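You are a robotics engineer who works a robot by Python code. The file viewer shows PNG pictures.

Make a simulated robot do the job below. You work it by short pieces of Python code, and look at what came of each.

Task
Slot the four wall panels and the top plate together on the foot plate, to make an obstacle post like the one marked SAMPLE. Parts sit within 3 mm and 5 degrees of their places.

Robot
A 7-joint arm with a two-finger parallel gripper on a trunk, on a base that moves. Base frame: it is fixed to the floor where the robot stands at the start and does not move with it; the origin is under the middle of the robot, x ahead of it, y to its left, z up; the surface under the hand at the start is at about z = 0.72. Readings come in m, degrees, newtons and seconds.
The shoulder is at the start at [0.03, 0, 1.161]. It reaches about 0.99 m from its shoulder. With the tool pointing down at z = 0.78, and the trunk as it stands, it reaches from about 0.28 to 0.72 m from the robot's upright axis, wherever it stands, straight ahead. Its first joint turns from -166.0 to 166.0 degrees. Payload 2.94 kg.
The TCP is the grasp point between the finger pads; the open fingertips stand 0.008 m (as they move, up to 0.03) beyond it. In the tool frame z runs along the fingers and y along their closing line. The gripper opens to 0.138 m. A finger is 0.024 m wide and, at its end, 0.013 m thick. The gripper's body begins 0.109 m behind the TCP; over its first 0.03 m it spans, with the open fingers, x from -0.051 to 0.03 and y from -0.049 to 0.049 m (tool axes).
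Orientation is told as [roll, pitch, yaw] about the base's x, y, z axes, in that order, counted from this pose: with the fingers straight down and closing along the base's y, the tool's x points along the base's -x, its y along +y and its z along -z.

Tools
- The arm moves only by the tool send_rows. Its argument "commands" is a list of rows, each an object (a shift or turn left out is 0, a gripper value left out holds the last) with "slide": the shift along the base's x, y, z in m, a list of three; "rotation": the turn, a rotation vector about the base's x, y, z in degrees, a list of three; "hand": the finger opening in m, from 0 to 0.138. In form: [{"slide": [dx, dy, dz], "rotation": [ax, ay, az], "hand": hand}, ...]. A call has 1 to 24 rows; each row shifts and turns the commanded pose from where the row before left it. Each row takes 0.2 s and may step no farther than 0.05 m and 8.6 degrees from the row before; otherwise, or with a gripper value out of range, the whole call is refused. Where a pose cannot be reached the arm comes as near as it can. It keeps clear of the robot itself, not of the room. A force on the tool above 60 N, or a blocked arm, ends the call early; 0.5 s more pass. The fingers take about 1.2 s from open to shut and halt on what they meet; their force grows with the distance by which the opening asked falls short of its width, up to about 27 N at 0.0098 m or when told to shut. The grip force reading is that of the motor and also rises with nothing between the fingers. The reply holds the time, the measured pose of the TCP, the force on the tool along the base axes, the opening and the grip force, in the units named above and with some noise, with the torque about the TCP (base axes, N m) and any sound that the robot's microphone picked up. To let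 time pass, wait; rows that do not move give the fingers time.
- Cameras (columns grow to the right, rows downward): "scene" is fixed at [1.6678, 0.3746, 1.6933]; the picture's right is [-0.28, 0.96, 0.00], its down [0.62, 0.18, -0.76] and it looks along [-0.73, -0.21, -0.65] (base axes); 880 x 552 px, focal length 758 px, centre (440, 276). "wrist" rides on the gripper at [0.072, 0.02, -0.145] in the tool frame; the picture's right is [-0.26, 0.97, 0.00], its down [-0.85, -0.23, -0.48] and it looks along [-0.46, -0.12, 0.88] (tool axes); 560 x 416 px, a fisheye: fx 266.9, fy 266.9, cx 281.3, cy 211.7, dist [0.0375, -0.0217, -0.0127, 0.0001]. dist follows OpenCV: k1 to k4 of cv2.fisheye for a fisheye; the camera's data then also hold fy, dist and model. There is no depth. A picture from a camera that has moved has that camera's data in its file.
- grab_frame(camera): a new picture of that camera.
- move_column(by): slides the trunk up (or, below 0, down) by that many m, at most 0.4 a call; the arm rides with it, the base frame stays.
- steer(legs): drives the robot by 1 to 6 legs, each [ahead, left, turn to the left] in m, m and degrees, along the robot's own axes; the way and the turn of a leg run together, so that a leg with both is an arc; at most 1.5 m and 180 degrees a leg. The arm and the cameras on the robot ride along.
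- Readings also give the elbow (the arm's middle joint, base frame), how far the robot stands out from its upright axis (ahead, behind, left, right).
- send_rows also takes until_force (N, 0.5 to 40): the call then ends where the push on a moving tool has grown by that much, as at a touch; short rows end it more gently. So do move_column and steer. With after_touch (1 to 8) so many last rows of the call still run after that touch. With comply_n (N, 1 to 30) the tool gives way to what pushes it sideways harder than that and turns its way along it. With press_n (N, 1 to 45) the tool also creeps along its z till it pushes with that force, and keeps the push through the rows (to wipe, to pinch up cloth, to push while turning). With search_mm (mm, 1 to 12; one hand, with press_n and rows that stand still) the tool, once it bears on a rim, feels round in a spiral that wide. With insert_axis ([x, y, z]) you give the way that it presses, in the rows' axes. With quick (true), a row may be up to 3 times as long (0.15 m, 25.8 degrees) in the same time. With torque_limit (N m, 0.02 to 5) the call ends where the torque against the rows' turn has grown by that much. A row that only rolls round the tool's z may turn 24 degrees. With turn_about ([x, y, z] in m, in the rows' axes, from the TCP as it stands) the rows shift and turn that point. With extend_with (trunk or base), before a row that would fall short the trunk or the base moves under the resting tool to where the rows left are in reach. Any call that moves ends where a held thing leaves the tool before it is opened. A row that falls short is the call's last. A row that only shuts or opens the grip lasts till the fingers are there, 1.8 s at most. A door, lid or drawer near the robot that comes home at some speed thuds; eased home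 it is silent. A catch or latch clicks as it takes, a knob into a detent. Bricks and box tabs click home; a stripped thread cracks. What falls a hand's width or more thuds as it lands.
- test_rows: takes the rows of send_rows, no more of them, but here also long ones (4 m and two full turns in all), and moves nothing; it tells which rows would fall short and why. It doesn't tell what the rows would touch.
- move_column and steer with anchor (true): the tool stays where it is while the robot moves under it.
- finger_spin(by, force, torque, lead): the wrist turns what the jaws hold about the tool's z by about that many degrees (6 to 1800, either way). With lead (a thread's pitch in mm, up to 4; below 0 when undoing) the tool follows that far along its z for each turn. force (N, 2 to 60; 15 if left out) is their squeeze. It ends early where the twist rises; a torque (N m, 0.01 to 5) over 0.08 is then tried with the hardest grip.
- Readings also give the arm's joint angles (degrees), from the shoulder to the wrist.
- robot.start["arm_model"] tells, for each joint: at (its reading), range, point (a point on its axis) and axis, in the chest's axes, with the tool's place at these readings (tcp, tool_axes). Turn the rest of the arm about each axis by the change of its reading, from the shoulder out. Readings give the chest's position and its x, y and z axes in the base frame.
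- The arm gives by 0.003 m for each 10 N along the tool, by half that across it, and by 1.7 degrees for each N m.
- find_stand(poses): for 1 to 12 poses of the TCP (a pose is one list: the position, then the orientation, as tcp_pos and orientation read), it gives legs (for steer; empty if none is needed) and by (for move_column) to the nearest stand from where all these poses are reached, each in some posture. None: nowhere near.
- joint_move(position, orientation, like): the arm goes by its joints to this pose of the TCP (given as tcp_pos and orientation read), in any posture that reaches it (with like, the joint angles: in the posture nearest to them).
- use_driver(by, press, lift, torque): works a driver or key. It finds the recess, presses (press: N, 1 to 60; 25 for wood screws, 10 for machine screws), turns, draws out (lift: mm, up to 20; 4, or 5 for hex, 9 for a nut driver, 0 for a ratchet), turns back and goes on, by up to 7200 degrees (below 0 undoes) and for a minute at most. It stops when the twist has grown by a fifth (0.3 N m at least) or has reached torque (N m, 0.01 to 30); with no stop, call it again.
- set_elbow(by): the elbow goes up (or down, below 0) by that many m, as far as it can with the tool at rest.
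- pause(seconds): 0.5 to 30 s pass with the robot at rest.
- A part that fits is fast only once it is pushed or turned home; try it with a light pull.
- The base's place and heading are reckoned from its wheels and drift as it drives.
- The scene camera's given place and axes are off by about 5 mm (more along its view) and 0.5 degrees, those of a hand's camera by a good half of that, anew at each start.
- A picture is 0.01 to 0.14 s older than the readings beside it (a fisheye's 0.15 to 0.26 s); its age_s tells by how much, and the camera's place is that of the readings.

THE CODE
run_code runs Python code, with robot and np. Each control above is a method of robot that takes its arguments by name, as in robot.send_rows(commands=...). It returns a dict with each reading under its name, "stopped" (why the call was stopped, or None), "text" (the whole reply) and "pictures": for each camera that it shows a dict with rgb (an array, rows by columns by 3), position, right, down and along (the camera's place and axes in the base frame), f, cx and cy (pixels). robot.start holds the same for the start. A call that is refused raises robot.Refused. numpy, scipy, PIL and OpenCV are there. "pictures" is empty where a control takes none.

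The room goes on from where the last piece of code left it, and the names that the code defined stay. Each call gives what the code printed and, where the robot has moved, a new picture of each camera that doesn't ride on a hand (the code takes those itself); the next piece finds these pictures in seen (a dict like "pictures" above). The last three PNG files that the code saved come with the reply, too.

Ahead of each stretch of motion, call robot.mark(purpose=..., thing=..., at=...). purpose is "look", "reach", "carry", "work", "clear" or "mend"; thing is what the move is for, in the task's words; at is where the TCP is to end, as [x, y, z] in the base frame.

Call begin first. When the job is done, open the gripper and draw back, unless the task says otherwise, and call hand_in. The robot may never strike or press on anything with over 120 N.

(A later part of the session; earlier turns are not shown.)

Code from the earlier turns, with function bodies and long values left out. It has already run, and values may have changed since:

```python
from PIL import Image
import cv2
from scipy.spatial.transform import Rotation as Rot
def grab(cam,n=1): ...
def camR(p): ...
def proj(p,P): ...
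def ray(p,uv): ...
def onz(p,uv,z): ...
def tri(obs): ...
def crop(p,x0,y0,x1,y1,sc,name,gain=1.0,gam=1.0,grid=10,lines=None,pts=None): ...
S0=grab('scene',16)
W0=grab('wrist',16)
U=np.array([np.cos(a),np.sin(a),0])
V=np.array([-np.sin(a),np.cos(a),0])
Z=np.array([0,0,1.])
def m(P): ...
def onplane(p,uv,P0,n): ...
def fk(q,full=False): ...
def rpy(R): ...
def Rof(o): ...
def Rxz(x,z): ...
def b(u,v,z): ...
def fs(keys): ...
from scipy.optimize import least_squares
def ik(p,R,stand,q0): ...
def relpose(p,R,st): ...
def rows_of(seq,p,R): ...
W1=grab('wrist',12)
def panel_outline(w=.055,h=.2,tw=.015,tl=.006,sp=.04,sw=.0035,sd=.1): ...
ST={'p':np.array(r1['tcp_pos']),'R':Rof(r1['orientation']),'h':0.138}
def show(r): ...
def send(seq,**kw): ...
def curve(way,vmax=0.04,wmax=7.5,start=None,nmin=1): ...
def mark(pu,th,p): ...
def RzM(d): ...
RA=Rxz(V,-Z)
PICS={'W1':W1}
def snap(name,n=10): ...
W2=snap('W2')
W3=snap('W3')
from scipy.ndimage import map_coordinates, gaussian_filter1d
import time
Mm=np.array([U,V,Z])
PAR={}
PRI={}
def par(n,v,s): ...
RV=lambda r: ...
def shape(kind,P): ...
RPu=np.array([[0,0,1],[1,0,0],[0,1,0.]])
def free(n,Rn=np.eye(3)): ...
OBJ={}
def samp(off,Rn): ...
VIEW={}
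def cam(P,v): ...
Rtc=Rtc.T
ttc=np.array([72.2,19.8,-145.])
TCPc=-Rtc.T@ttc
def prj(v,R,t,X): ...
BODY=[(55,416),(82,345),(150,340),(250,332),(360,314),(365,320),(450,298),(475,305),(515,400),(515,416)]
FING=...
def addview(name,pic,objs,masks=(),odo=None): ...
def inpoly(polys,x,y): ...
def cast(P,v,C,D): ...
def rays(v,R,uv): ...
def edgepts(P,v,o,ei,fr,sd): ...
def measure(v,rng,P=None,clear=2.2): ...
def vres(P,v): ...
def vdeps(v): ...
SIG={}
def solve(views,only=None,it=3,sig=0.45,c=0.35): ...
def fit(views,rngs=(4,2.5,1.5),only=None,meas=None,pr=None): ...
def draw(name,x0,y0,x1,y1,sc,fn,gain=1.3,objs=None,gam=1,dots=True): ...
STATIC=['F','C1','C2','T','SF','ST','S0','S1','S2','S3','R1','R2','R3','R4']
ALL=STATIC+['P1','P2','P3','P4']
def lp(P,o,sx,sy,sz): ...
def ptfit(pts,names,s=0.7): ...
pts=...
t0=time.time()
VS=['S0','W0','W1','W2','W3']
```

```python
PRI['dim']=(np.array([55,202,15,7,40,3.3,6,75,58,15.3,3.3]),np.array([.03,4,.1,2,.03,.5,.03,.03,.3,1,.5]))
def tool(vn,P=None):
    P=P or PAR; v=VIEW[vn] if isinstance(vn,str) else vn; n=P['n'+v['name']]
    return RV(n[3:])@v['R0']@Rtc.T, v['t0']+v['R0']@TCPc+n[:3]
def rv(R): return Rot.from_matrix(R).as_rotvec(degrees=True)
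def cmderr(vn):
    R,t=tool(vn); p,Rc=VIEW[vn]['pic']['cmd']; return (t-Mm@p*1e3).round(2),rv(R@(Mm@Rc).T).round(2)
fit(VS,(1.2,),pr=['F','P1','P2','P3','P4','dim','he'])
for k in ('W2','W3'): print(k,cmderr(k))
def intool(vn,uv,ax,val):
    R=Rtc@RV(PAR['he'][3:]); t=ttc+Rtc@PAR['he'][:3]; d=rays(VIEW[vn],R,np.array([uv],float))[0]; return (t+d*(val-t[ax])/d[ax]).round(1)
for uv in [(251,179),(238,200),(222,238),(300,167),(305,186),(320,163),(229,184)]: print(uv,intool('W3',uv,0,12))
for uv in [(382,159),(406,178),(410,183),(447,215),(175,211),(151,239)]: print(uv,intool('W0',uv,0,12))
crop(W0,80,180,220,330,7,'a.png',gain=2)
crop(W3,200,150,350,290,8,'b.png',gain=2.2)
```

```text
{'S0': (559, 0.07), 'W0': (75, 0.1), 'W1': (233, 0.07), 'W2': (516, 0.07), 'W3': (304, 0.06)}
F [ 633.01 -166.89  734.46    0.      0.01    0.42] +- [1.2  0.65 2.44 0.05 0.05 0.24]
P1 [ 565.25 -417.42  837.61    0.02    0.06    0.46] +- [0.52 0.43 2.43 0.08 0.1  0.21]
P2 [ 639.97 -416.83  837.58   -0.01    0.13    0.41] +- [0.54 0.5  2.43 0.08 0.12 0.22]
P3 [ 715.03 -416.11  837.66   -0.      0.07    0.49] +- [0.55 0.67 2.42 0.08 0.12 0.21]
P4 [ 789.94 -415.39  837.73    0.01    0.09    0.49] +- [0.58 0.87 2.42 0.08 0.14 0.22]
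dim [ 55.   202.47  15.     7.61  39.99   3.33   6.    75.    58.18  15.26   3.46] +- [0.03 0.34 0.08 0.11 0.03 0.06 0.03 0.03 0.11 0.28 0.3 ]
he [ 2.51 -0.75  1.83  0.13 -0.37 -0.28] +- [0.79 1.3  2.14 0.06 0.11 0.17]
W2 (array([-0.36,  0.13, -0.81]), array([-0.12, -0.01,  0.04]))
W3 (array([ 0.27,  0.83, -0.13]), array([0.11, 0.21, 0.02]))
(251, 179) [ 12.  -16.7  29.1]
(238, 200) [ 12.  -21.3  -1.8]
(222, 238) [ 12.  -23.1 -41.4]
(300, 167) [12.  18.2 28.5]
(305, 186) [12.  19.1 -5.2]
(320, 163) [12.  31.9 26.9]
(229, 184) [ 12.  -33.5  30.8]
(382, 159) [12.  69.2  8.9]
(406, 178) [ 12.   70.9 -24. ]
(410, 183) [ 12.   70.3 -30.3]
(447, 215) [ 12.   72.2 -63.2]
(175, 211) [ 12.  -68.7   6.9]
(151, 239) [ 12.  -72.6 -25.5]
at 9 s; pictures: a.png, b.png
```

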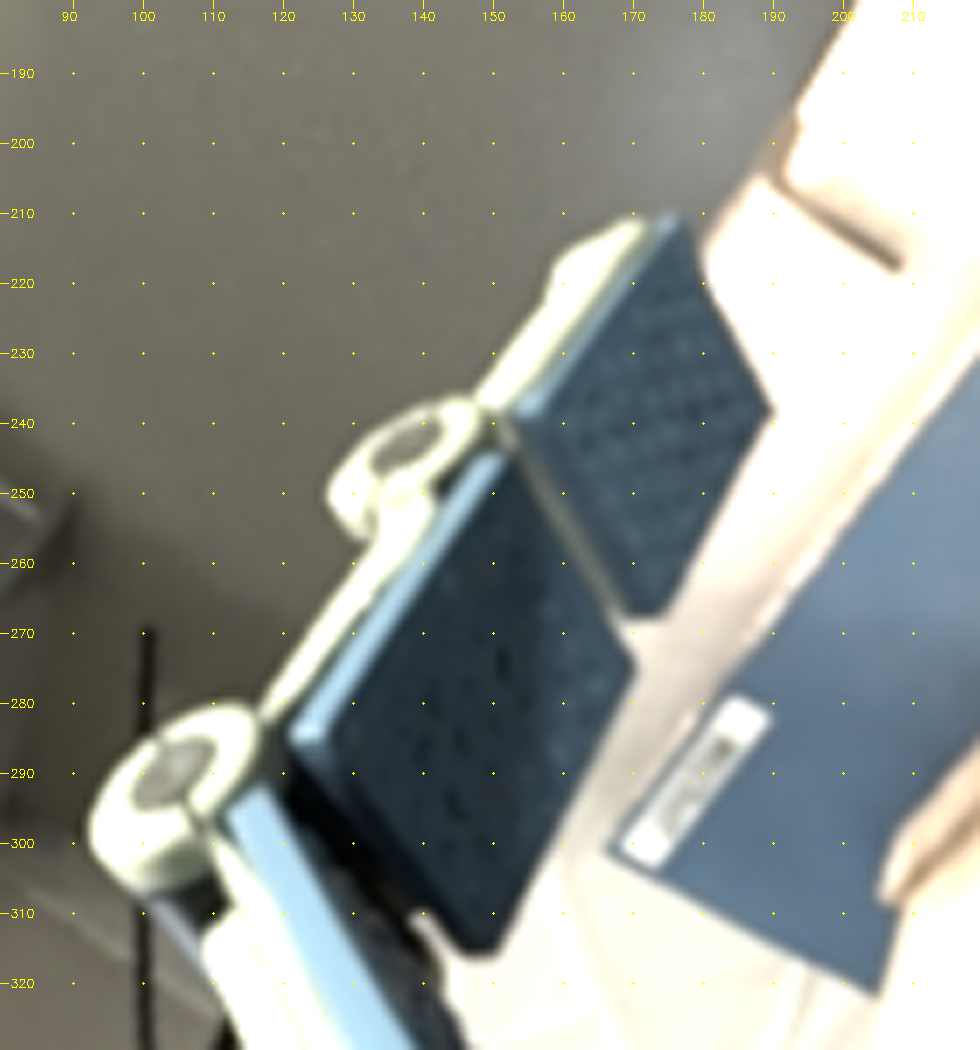

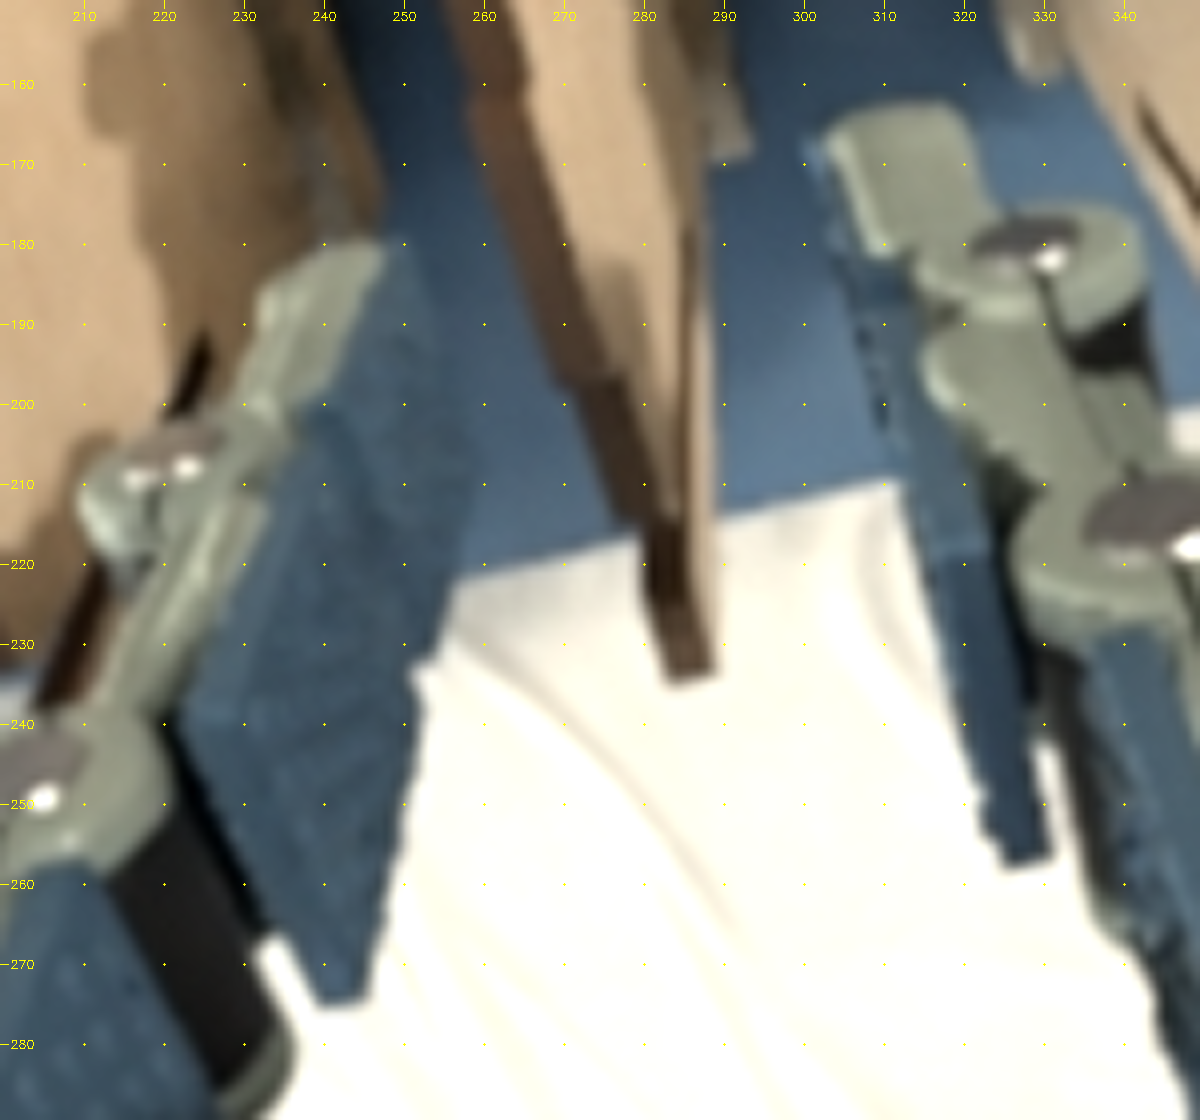

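```python
def B(mm): return Mm.T@np.array(mm,float)/1e3
def BR(Rm): return Mm.T@Rm
RAm=Mm@RA
g=B([714.8,-416.9,935]); Rg=BR(RV([-.1,-.15,.45])@RAm)
mark('reach','wall panel',g)
r=send(curve([(g+B([.7,-.3,38]),Rg,.032),(g,Rg,.022)],vmax=.015))
Wk=snap('W4'); FING[22]=[[(262,172),(272,215),(262,278),(250,290),(232,345),(170,345),(195,245),(215,205),(238,178)],[(287,162),(313,159),(336,176),(357,215),(358,245),(400,320),(350,330),(303,260)]]
addview('W4',Wk,ALL,FING[22]); VS.append('W4'); fit(VS,(2.5,1.2),meas=['W4'],pr=['F','P3','he','nW4']); print(cmderr('W4'),tool('W4')[1],rv(tool('W4')[0]@RAm.T))
draw('W4',100,0,460,320,3,'a.png',gain=1.8)
```

```text
t 9.9 tcp(m) [ 0.7144 -0.4171  0.9339] err mm [-0.4 -0.2 -1.1] rot err [ 0.    0.05 -0.05] F [0.4 0.7 0.3] M [ 0.02  0.04 -0.01] w 0.0232 0.1 stop None
   q [-23.1, 50.4, -20.1, 75.1, 18.3, 57.5, 88.7] chest [0.3834, -0.3687, 1.162] ["joints allow a turn about the tool's z of: [100.0, -300.0]"]
{'S0': (559, 0.07), 'W0': (75, 0.09), 'W1': (233, 0.07), 'W2': (516, 0.08), 'W3': (304, 0.07), 'W4': (449, 0.06)}
F [ 632.73 -166.63  733.89    0.      0.01    0.42] +- [1.16 0.6  2.43 0.05 0.05 0.24]
P3 [ 714.94 -415.94  837.08    0.01    0.16    0.52] +- [0.48 0.62 2.42 0.08 0.1  0.2 ]
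he [ 2.85 -0.78  1.48  0.16 -0.41 -0.3 ] +- [0.74 1.27 2.13 0.05 0.11 0.17]
nW4 [ 0.26  0.13  1.79 -0.02 -0.01 -0.01] +- [0.27 0.28 0.23 0.05 0.04 0.04]
(array([-0.39,  0.53,  1.  ]), array([-0.01,  0.1 , -0.1 ])) [ 714.41   -416.3659  935.9982] [-0.1139 -0.0464  0.351 ]
at 10 s; pictures: scene, a.png
```

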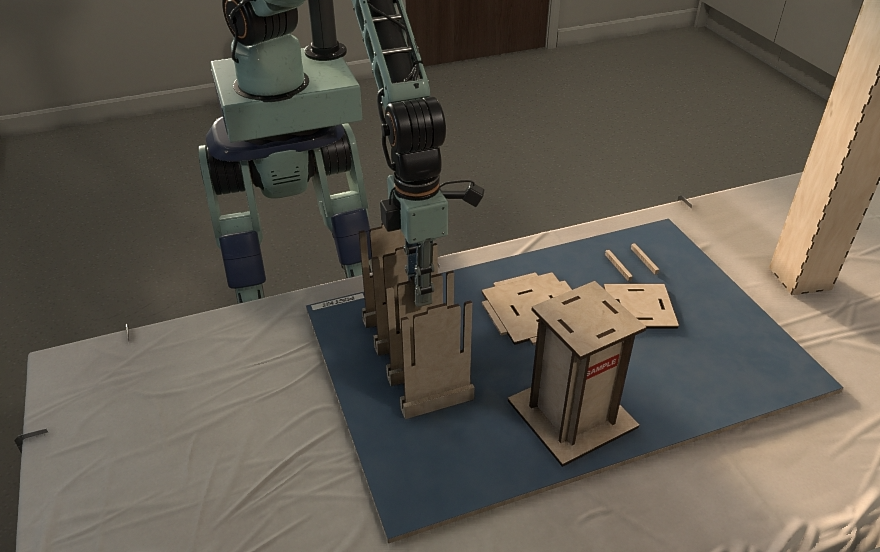

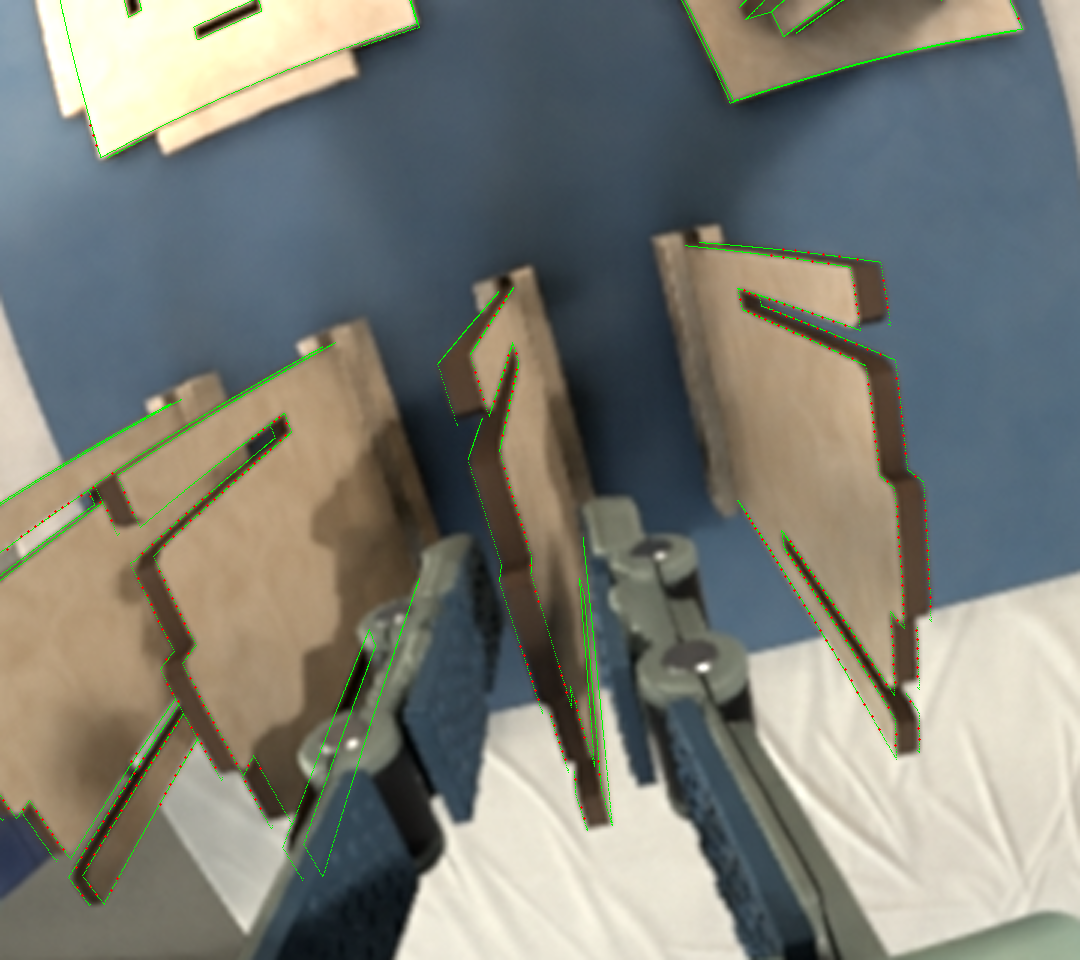

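```python
Wb=grab('wrist',10); print(Wb['position'],PICS['W4']['position'],Wb['age_s'],np.abs(Wb['rgb']-PICS['W4']['rgb']).max(),np.abs(Wb['rgb']-PICS['W4']['rgb']).mean())
def hold(h=None,n=1): return [(ST['p'].copy(),ST['R'].copy(),h)]*n
r=send(hold(0.0))
a=[robot.grab_frame(camera='wrist')['pictures']['wrist'] for _ in range(8)]
print([(x['age_s'],round(float(np.abs(cv2.GaussianBlur(x['rgb'].astype(float)-a[-1]['rgb'],(0,0),1.5)).max()),1)) for x in a])
Wk=snap('W5')
crop(Wk,170,50,380,320,4,'a.png',gain=1.8)
```

```text
[0.7947 0.157  1.0791] [0.7947 0.157  1.0791] 0.169 2.0999985 0.36302355
t 10.7 tcp(m) [ 0.7143 -0.417   0.9338] err mm [-0.5 -0.1 -1.2] rot err [ 0.   -0.05 -0.05] F [ 0.2  0.1 -0.2] M [-0.    0.03 -0.02] w 0.006 26.1 stop None
   q [-23.1, 50.4, -20.1, 75.1, 18.3, 57.4, 88.6] chest [0.3834, -0.3688, 1.162] ['mean force: [0.13, -0.06, 0.02]', "joints allow a turn about the tool's z of: [100.0, -300.0]"]
[(0.167, 11.1), (0.167, 4.0), (0.167, 7.5), (0.167, 12.9), (0.167, 1.9), (0.167, 6.8), (0.167, 8.7), (0.167, 0.0)]
at 11 s; pictures: scene, a.png
```

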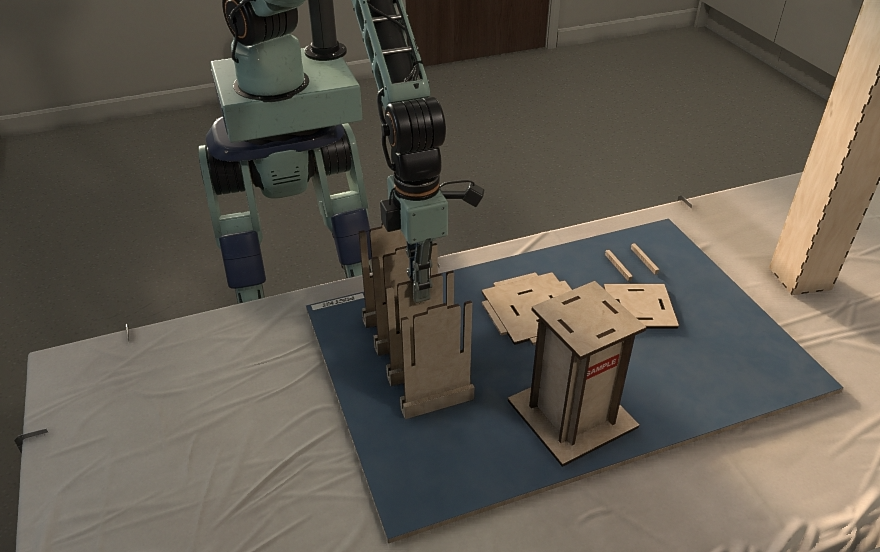

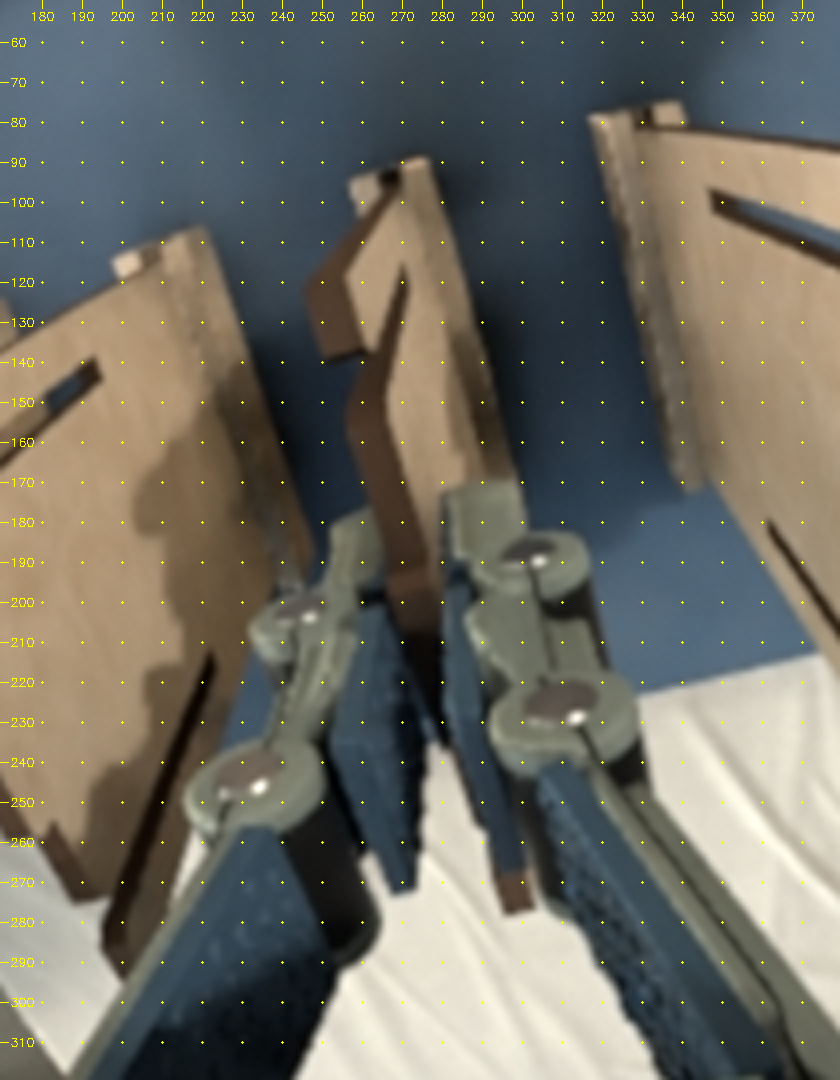

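```python
for k in ('nW2','nW3','nW4'): PRI[k]=(np.zeros(6),np.array([.8,.8,2,.1,.1,.15]))
FING[6]=[[(263,173),(268,200),(279,235),(276,278),(262,292),(240,345),(178,345),(212,245),(230,200),(250,177)],[(278,168),(302,166),(319,183),(332,225),(334,250),(392,320),(335,330),(296,268),(279,235)]]
RHA=np.array([[1,0,0],[0,0,1],[0,-1,0.]])
def held(n,Rn):
    def f(P,v):
        R,t=tool(v['tv'] if v['kind']=='scene' else v,P); return R@RV(P[n][3:])@Rn,t+R@P[n][:3]
    return f
par('P3g',PAR['P3'],[2,2,2,1,1,1]); OBJ['P3g']=('panel',free('P3g',RPu),['P3g'])
addview('W5',PICS['W5'],STATIC+['P1','P2','P4','P3g'],FING[6]); VS.append('W5'); fit(VS,(2.5,1.2),meas=['W5'],pr=['F','P3','P3g','he','nW5']); print(cmderr('W5'))
R_,t_=tool('W5'); Rp,tp=OBJ['P3g'][1](PAR); h0=np.r_[R_.T@(tp-t_),rv(R_.T@Rp@RHA.T)]; print('in hand',h0)
tgt=B([592.7,-167.3,954])
mark('carry','wall panel',B([592.7,-167.3,934]))
seq=curve([(g+B([0,0,46]),Rg)],vmax=.014)+curve([(B([708,-300,984]),Rg),(B([630,-200,978]),Rg),(B([596,-170,964]),Rg),(tgt,Rg)],vmax=.03,start=(g+B([0,0,46]),Rg,0))
r=send(seq+[seq[-1]]*2)
Wk=snap('W6'); S6=grab('scene',12)
crop(Wk,130,20,410,300,4,'a.png',gain=1.2); crop(S6,460,160,620,350,6,'b.png',gain=1.2)
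```

```text
{'S0': (559, 0.08), 'W0': (75, 0.09), 'W1': (233, 0.07), 'W2': (516, 0.07), 'W3': (304, 0.06), 'W4': (449, 0.06), 'W5': (467, 0.05)}
F [ 633.08 -166.89  734.75    0.      0.01    0.39] +- [1.13 0.62 1.84 0.05 0.05 0.24]
P3 [ 714.95 -416.25  837.79    0.01    0.05    0.48] +- [0.48 0.63 1.83 0.08 0.1  0.2 ]
P3g [ 714.93 -416.21  836.94    0.11   -0.      0.47] +- [0.58 0.76 1.68 0.33 0.23 0.23]
he [ 2.64 -0.71  1.53  0.12 -0.32 -0.22] +- [0.74 1.03 1.63 0.06 0.1  0.17]
nW5 [ 0.15  0.07 -0.21 -0.   -0.04 -0.01] +- [0.32 0.32 0.3  0.05 0.05 0.04]
(array([-0.57,  0.49, -1.04]), array([ 0.02,  0.05, -0.1 ]))
in hand [ 0.3324  0.5437 97.0216  0.0911  0.1914 -0.1151]
t 14.7 tcp(m) [ 0.5933 -0.1664  0.9525] err mm [ 0.6  0.9 -1.5] rot err [ 0.    0.05 -0.05] F [ 0.1 -0.3  0.1] M [-0.02  0.01  0.01] w 0.006 26.5 stop None
   q [-50.0, 47.1, -19.5, 77.7, 16.7, 57.8, 116.2] chest [0.3834, -0.3687, 1.162] ['mean force: [-0.09, 0.22, -0.43]', "joints allow a turn about the tool's z of: [70.0, -330.0]"]
at 15 s; pictures: scene, a.png, b.png
```

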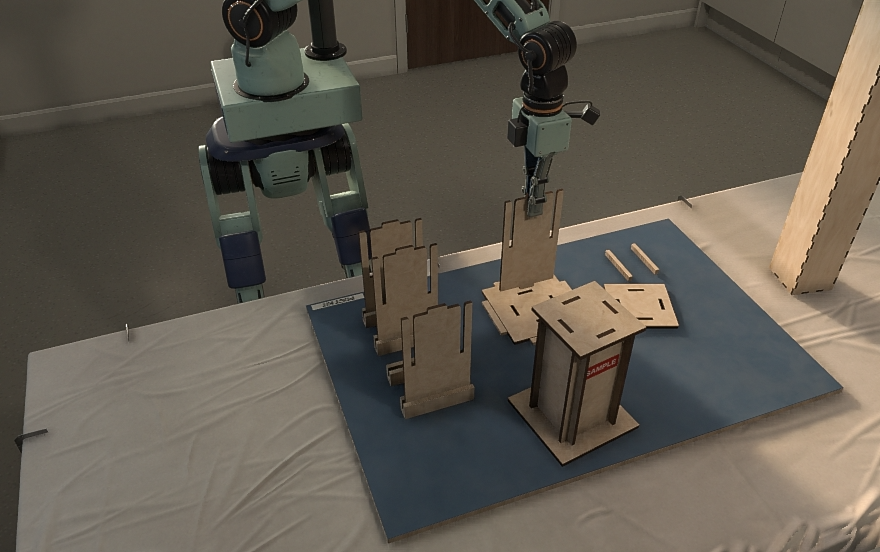

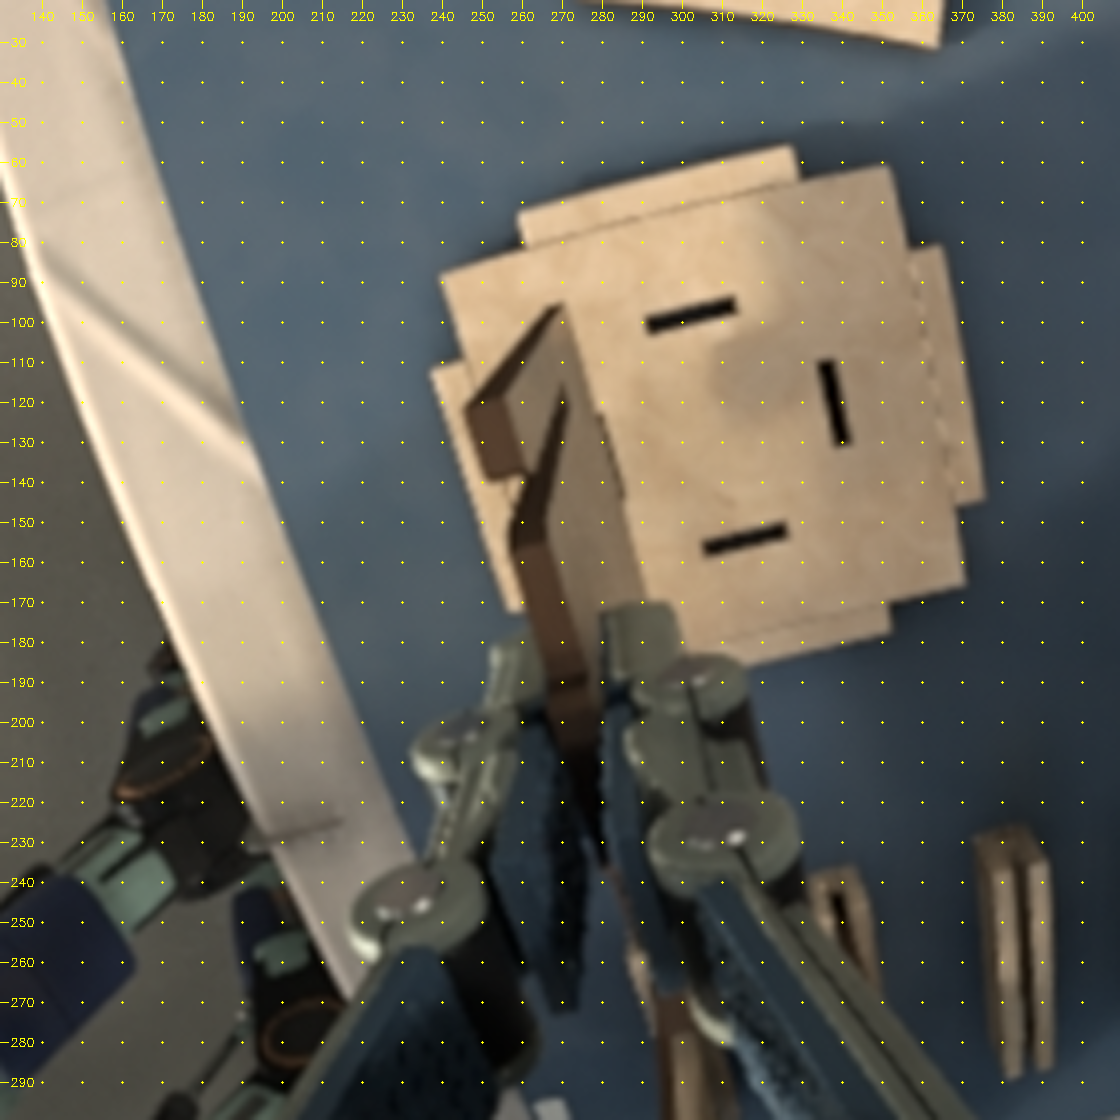

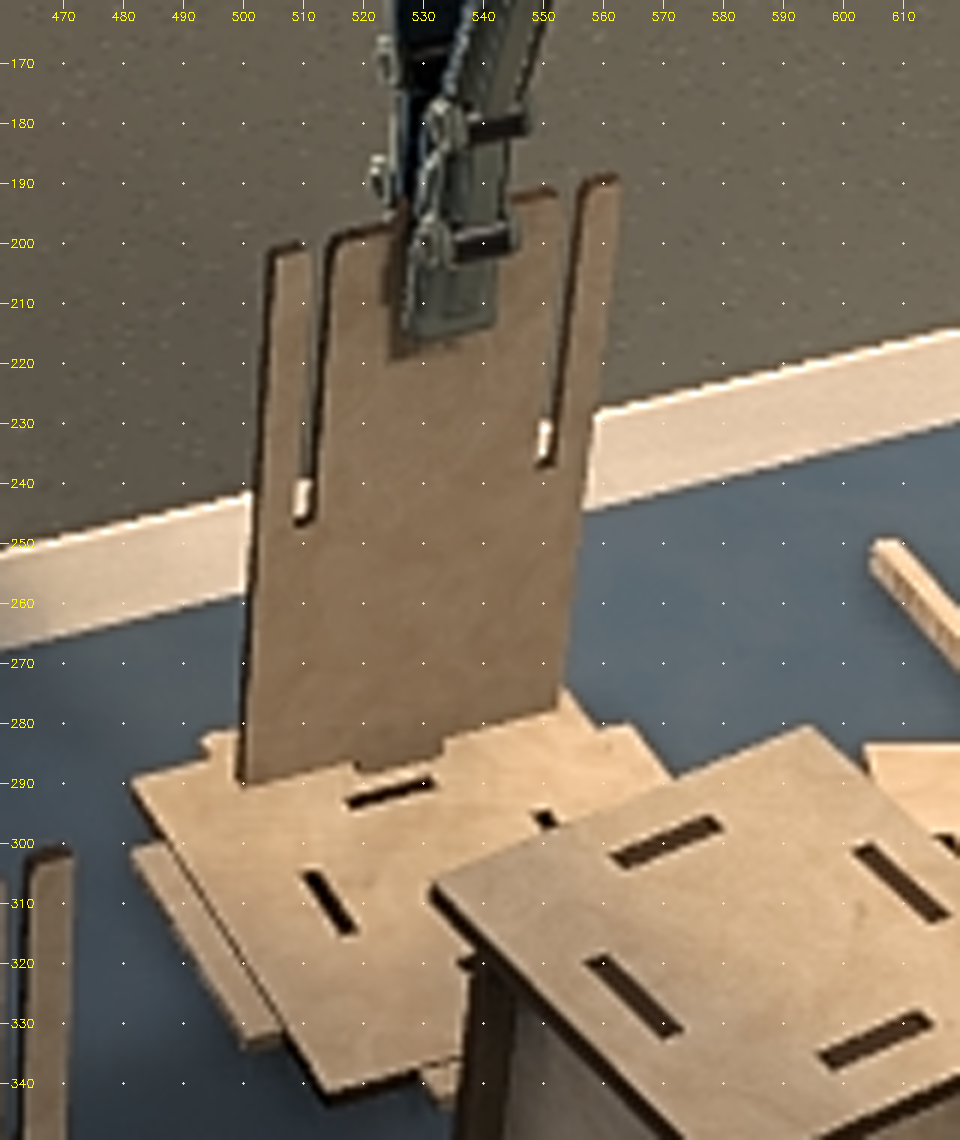

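```python
par('dim2',[101,7.5,208.5],[3,2,4])  # slot depth, closed-end tab length, sample plate spacing
def shape(kind,P):
    w,h,tw,tl,sp,sw,t,hf,ht,hl,hw=P['dim']
    if kind=='panel':
        o=panel_outline(w,h,tw,tl,sp,sw,P['dim2'][0])[:-1]; o[2:4,1]=-P['dim2'][1]; return [o-[0,h/2]],t
    a=hf if kind=='foot' else ht
    rect=lambda cx,cy,ax,ay:np.array([(cx-ax,cy-ay),(cx+ax,cy-ay),(cx+ax,cy+ay),(cx-ax,cy+ay)])
    if kind=='rack': return [rect(0,4,60,15)],22
    if kind=='cleat': return [rect(hf+6,0,6.1,50),rect(-hf-6,0,6.1,50)],t+.2
    return [rect(0,0,a,a)]+[rect(*x)[::-1] for x in ((sp,0,hw,hl),(-sp,0,hw,hl),(0,sp,hl,hw),(0,-sp,hl,hw))],t
OBJ['ST']=('top',lambda P,v=None:(RV([0,0,P['SM'][2]]),np.r_[P['SM'][:2],P['F'][2]+P['dim2'][2]]),['SM','F'])
def vdeps(v):
    s={'dim','dim2','bias'}|({'sc'} if v['kind']=='scene' else {'he','n'+v['name']})|({v['odo']} if v.get('odo') else set())|set(v.get('deps',()))
    if v.get('tv'): s.add('n'+v['tv'])
    for o in v['obs']: s|=set(OBJ[o][2])
    return s
def measure(v,rng,P=None,clear=2.0):
    P=P or PAR; Rc,C=cam(P,v); img=v['pic']['rgb']; v['obs']={}
    for j,o in enumerate(v['objs']):
        kind,f,dep=OBJ[o]
        if not dep or o in v.get('skip',()): continue
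        polys,th=shape(kind,P); A=np.vstack(polys);Bq=np.vstack([np.roll(q,-1,0) for q in polys]); ei=[];fr=[];sd=[]
        for i in range(len(A)):
            Ln=np.linalg.norm(Bq[i]-A[i]); e=prj(v,Rc,C,edgepts(P,v,o,np.array([i,i]),np.array([0,1.]),np.zeros(2))); px=np.linalg.norm(e[1]-e[0])
            if px<3.2: continue
            mg=min(.5,max(2.5/Ln,2/px)); n=min(max(1,int(px*(1-2*mg)/3)),40)
            for s in (1,-1):
                ei+=[i]*n; fr+=list(mg+(1-2*mg)*(np.arange(n)+.5)/n); sd+=[s]*n
        if not ei: continue
        ei,fr,sd=np.array(ei),np.array(fr),np.array(sd,float)
        X=edgepts(P,v,o,ei,fr,sd); uv=prj(v,Rc,C,X); tg=prj(v,Rc,C,edgepts(P,v,o,ei,fr+1e-3,sd))-uv; tg/=np.linalg.norm(tg,axis=1)[:,None]; nr=np.c_[-tg[:,1],tg[:,0]]
        ok=(map_coordinates(v['mask'],uv.T[::-1],order=0,cval=1)==0)&(((X-C)@Rc)[:,2]>.3*np.linalg.norm(X-C,axis=1))
        if not ok.any(): continue
        ei,fr,sd,X,uv,tg,nr=[a[ok] for a in (ei,fr,sd,X,uv,tg,nr)]
        dist=np.linalg.norm(X-C,axis=1); offs=[-clear,-clear/2,-.02,.02,clear/2,clear]
        dd,lb=cast(P,v,C,rays(v,Rc,np.vstack([uv+nr*s for s in offs]))); dd=dd.reshape(6,-1);lb=lb.reshape(6,-1)
        ok=(lb[2]!=lb[3])&(np.minimum(dd[2],dd[3])>dist-3)&((lb[2]//2==j+1)|(lb[3]//2==j+1))&(lb[0]==lb[2])&(lb[1]==lb[2])&(lb[4]==lb[3])&(lb[5]==lb[3])
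        aux=np.array([False]+[not OBJ[x][2] for x in v['objs']]); ok&=~aux[lb[2]//2]&~aux[lb[3]//2]
        cl=lambda l:np.where(l==0,0,np.where(l%2==0,1,-1)); c0,c1=cl(lb[2]),cl(lb[3]); ok&=(c0!=c1)|((c0==1)&(abs(dd[2]-dd[3])>6))
        if not ok.any(): continue
        ei,fr,sd,uv,tg,nr,c0,c1=[a[ok] for a in (ei,fr,sd,uv,tg,nr,c0,c1)]
        ss=np.arange(-rng-2,rng+2.01,.2); G=0
        for a in (-1,0,1):
            q=uv[:,None]+nr[:,None]*ss[None,:,None]+a*tg[:,None]
            G=G+np.stack([map_coordinates(img[...,c],[q[...,1],q[...,0]],order=1) for c in range(3)],-1)/3
        dG=gaussian_filter1d(G,3,axis=1,order=1)*5; lum=dG@[.3,.59,.11]
        pol=np.sign(c1-c0)[:,None]; sc=np.where(((c0+c1)>=1)[:,None],abs(lum),lum*pol)
        w=np.where(abs(ss)<=rng+.01,np.exp(-.5*(ss/(1.5*rng))**2),0); k=np.argmax(sc*w,1); I=np.arange(len(k))
        for _ in range(4): k=np.clip(k,2,len(ss)-3); k=k+(sc[I,k+1]>sc[I,k]).astype(int)-(sc[I,k-1]>sc[I,k]).astype(int)
        a_,b_,c_=sc[I,k-1],sc[I,k],sc[I,k+1]; off=ss[k]+.2*.5*(a_-c_)/(a_-2*b_+c_-1e-9)
        ok=(b_>=a_)&(b_>=c_)&(b_>5)&(abs(off)<rng)
        if ok.any(): v['obs'][o]=dict(ei=ei[ok],fr=fr[ok],sd=sd[ok],uv=(uv+nr*off[:,None])[ok],nr=(nr*np.sign(lum[I,k])[:,None])[ok],w=np.clip(b_[ok]/18,.3,1))
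par('H3',[0.3,0,97,0,0.2,0],[2,.2,2,.15,.5,.15]); OBJ['H3']=('panel',held('H3',RHA),['H3'])
VIEW['W5']['objs'][-1]='H3'
ob=STATIC+['P1','P2','P4','H3']
addview('W6',PICS['W6'],ob,FING[6]); addview('S6',S6,ob,[[(518,150),(555,150),(548,200),(545,220),(520,223)]]); VIEW['S6']['tv']='W6'
VS+=['W6','S6']; fit(VS,(2.5,1.5,1.2),pr=['F','P3','H3','he','nW5','nW6','dim','dim2','bias']); print(cmderr('W6'))
def tabrel(o,vn,sgn=-1,ref='F'):
    R,t=OBJ[o][1](PAR,VIEW[vn]); Rf,tf=OBJ[ref][1](PAR,VIEW[vn]); L=PAR['dim'][1]/2+(PAR['dim2'][1] if sgn<0 else PAR['dim'][3])
    return (Rf.T@(t+R@[0,sgn*L,0]-tf)).round(2),Rf.T@R
tp,Rr=tabrel('H3','W6'); print('tab tip in foot frame',tp,rv(Rr@RPu.T))
draw('W6',220,40,390,200,6,'a.png',gain=1.2); draw('S6',470,180,600,350,6,'b.png',gain=1.2)
```

```text
{'S0': (657, 0.07), 'W0': (81, 0.1), 'W1': (260, 0.08), 'W2': (552, 0.07), 'W3': (333, 0.07), 'W4': (467, 0.06), 'W5': (484, 0.05), 'W6': (511, 0.08), 'S6': (639, 0.07)}
F [ 633.66 -167.77  733.47    0.01    0.01    0.3 ] +- [0.41 0.39 1.57 0.05 0.05 0.11]
P3 [ 714.82 -417.05  837.01   -0.      0.06    0.34] +- [0.32 0.41 1.57 0.08 0.08 0.1 ]
H3 [-0.28  0.1  96.29  0.2   0.04 -0.01] +- [0.4  0.18 1.55 0.06 0.12 0.1 ]
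he [ 2.54 -0.75  2.96  0.13 -0.4  -0.06] +- [0.32 0.82 1.38 0.04 0.06 0.08]
nW5 [ 0.47 -0.17 -0.36 -0.   -0.04  0.01] +- [0.27 0.26 0.26 0.04 0.04 0.04]
nW6 [-0.31  0.13  0.42 -0.01  0.   -0.05] +- [0.34 0.28 0.27 0.04 0.05 0.04]
dim [ 55.   200.92  15.02   7.74  39.98   3.3    5.98  75.    58.28  15.39   3.23] +- [0.03 0.26 0.06 0.06 0.02 0.03 0.03 0.03 0.07 0.15 0.1 ]
dim2 [100.47   7.95 208.25] +- [0.24 0.3  0.22]
bias [0.16 0.06] +- [0.01 0.02]
(array([ 0.63,  0.65, -1.23]), array([ 0.02,  0.03, -0.07]))
tab tip in foot frame [-40.19   0.86  14.6 ] [-0.0473  0.0678  0.0895]
at 15 s; pictures: a.png, b.png
```

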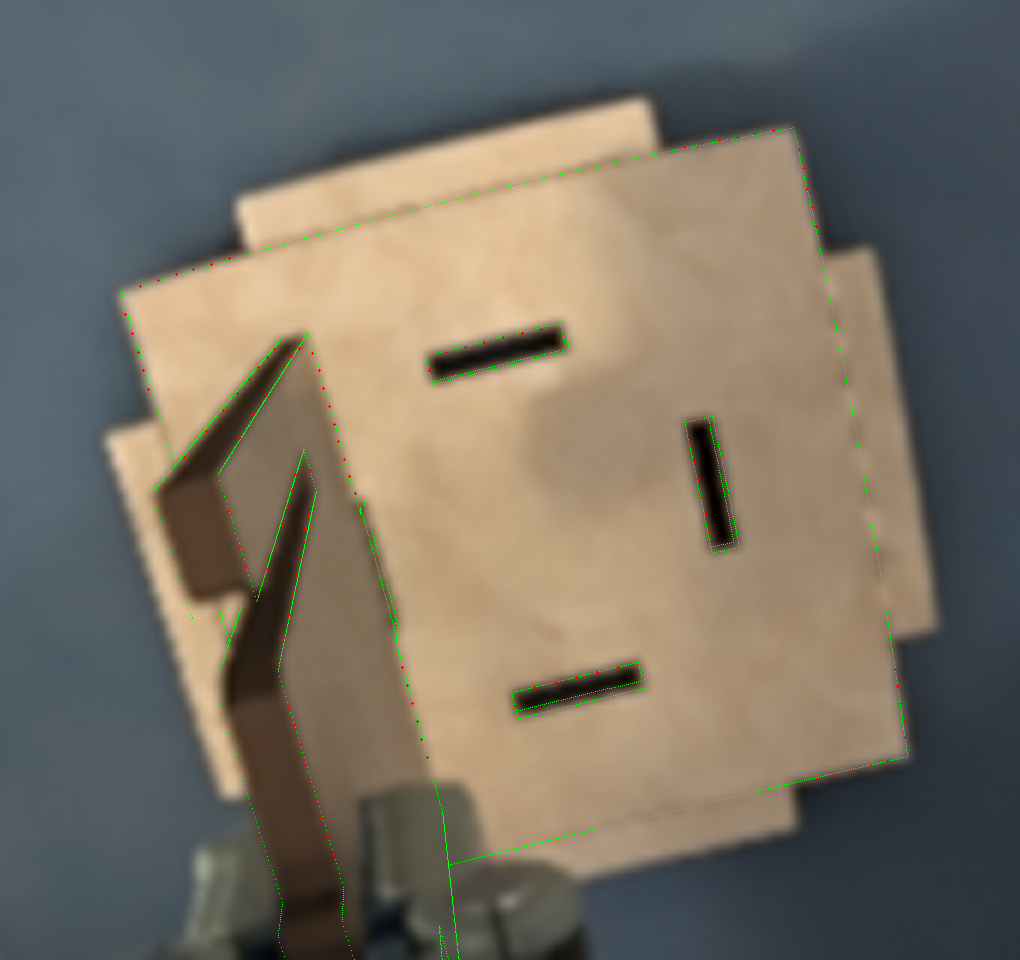

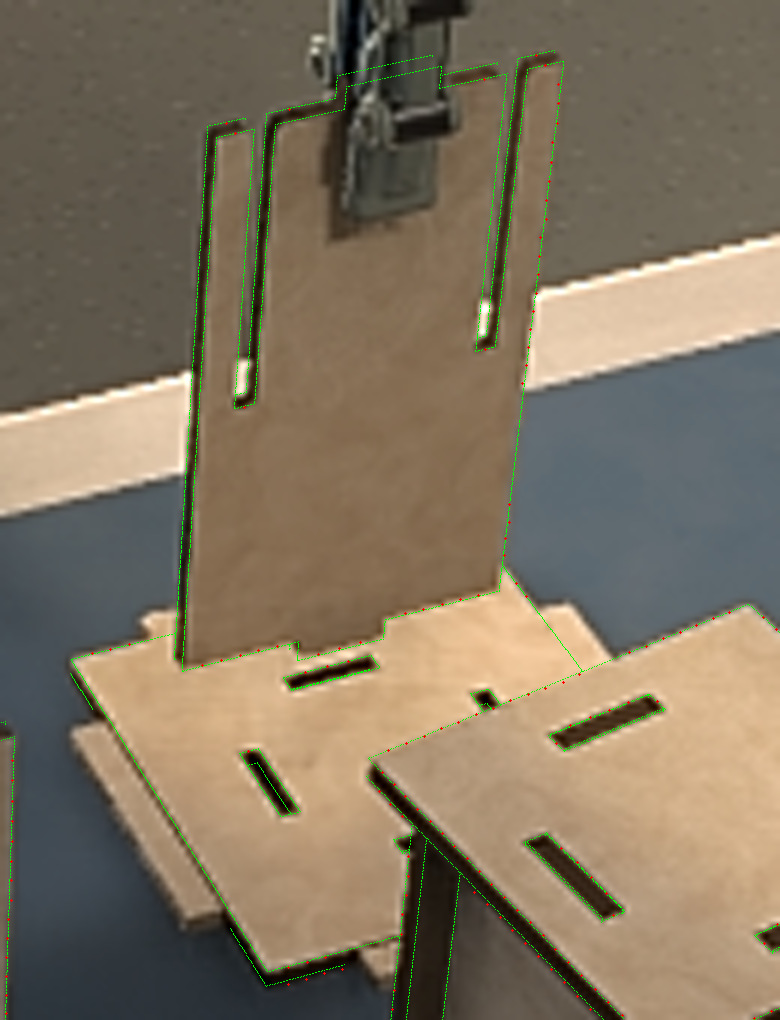

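```python
d2=PAR['dim2'].copy(); par('dim2',[100.3,8,208,8],[1,.5,1,1]); PAR['dim2'][:3]=d2; PAR['F'][2]-=1
_sh=shape
def shape(kind,P):
    q,t=_sh(kind,P)
    return q,(P['dim2'][3] if kind in('foot','top') else P['dim2'][3]+.2 if kind=='cleat' else t)
fit(VS,(1.2,1.2),pr=['F','H3','he','dim','dim2','bias'])
tp,Rr=tabrel('H3','W6'); print('tab tip in foot frame',tp,rv(Rr@RPu.T))
cor=np.array([-40-tp[0],-tp[1],0]); assert np.abs(cor).max()<1.5
p=ST['p'].copy(); gap=tp[2]-4
mark('carry','wall panel',p+B(cor+[0,0,-gap-8]))
seq=[(p+B(cor+[0,0,-z]),ST['R']) for z in [gap*.4,gap-2]+list(np.arange(gap-.5,gap+10.1,1.5))]
r=send(seq,until_force=4); print(m(p),gap)
```

```text
{'S0': (767, 0.05), 'W0': (112, 0.09), 'W1': (313, 0.09), 'W2': (576, 0.06), 'W3': (335, 0.07), 'W4': (473, 0.06), 'W5': (488, 0.05), 'W6': (544, 0.08), 'S6': (750, 0.06)}
F [ 633.72 -167.92  732.61    0.      0.      0.3 ] +- [0.4  0.38 1.57 0.05 0.05 0.11]
H3 [-0.33  0.11 96.38  0.16  0.06  0.01] +- [0.39 0.18 1.55 0.06 0.12 0.1 ]
he [ 2.55 -0.78  2.86  0.09 -0.39 -0.06] +- [0.31 0.81 1.38 0.04 0.05 0.08]
dim [ 54.99 200.17  15.01   7.72  39.97   3.31   5.98  75.01  58.06  15.37   3.26] +- [0.02 0.53 0.06 0.06 0.02 0.03 0.03 0.03 0.06 0.15 0.08]
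dim2 [100.39   7.97 208.46   7.86] +- [0.23 0.41 0.19 0.1 ]
bias [0.18 0.1 ] +- [0.01 0.02]
tab tip in foot frame [-40.13   1.    15.81] [-0.0102  0.0272  0.0642]
t 17.0 tcp(m) [ 0.5933 -0.1672  0.9329] err mm [0.4 1.1 0.7] rot err [ 0.    0.05 -0.05] F [0.1 0.  2.4] M [-0.07  0.01  0.01] w 0.006 26.1 stop None
   q [-49.7, 48.7, -19.0, 78.4, 17.1, 55.6, 115.8] chest [0.3833, -0.369, 1.1621] ["joints allow a turn about the tool's z of: [80.0, -330.0]"]
[ 0.5927 -0.1673  0.954 ] 11.81
at 17 s; pictures: scene
```

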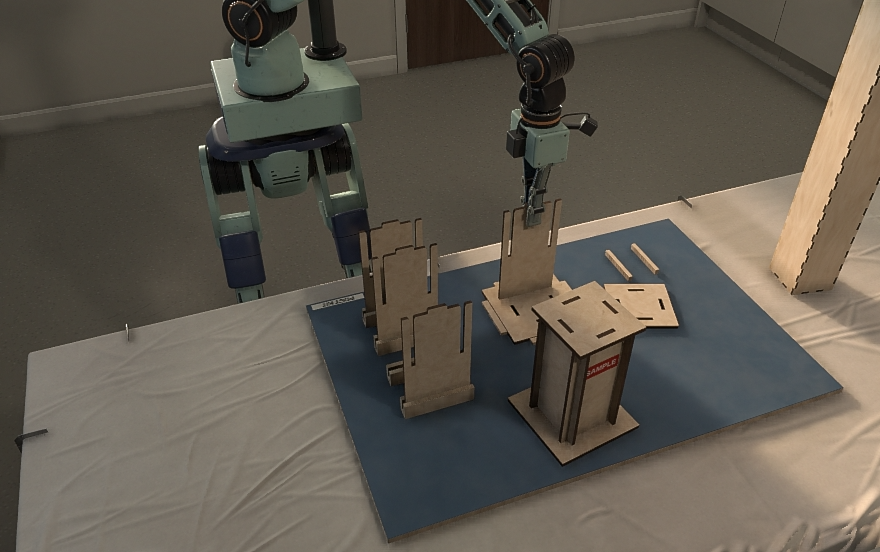

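```python
p=ST['p'].copy()
mark('work','wall panel',p+B([0,0,-1]))
seq=[(p+B([0,0,-z]),ST['R']) for z in (1.5,3,3,3)]
r=send(seq)
Wk=snap('W7'); S7=grab('scene',12)
ob=STATIC+['P1','P2','P4','H3']
addview('W7',Wk,ob,FING[6]); addview('S7',S7,ob,[[(518,150),(555,150),(548,210),(545,230),(520,233)]]); VIEW['S7']['tv']='W7'
VS+=['W7','S7']; fit(VS,(2.5,1.2),meas=['W7','S7'],pr=['F','H3','nW7']); print(cmderr('W7'))
tp,Rr=tabrel('H3','W7'); print('tab tip in foot frame',tp,rv(Rr@RPu.T))
crop(S7,470,180,600,350,6,'b.png',gain=1.2)
```

```text
t 17.9 tcp(m) [ 0.5936 -0.1671  0.9329] err mm [0.7 1.2 3.7] rot err [ 0.   -0.05 -0.05] F [-0.3  0.4  7.9] M [-0.04  0.08  0.  ] w 0.006 26.0 stop None
   q [-49.7, 48.8, -19.0, 78.3, 17.1, 55.6, 115.8] chest [0.3836, -0.3684, 1.1609] ['mean force: [0.06, -0.74, 7.86]', "joints allow a turn about the tool's z of: [80.0, -330.0]"]
{'S0': (767, 0.05), 'W0': (112, 0.09), 'W1': (313, 0.09), 'W2': (576, 0.06), 'W3': (335, 0.07), 'W4': (473, 0.06), 'W5': (488, 0.06), 'W6': (544, 0.07), 'S6': (750, 0.06), 'W7': (546, 0.07), 'S7': (724, 0.06)}
F [ 634.   -167.95  732.52    0.      0.      0.27] +- [0.33 0.36 1.56 0.05 0.05 0.09]
H3 [-0.45  0.13 96.32  0.19  0.06  0.05] +- [0.36 0.18 1.54 0.05 0.09 0.1 ]
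nW7 [-0.32 -0.25  0.33 -0.01  0.02 -0.04] +- [0.27 0.24 0.23 0.04 0.04 0.04]
(array([0.97, 0.38, 3.  ]), array([ 0.05, -0.07, -0.05]))
tab tip in foot frame [-39.63  -0.29  -4.79] [ 0.0055 -0.0358  0.0807]
at 18 s; pictures: scene, b.png
```

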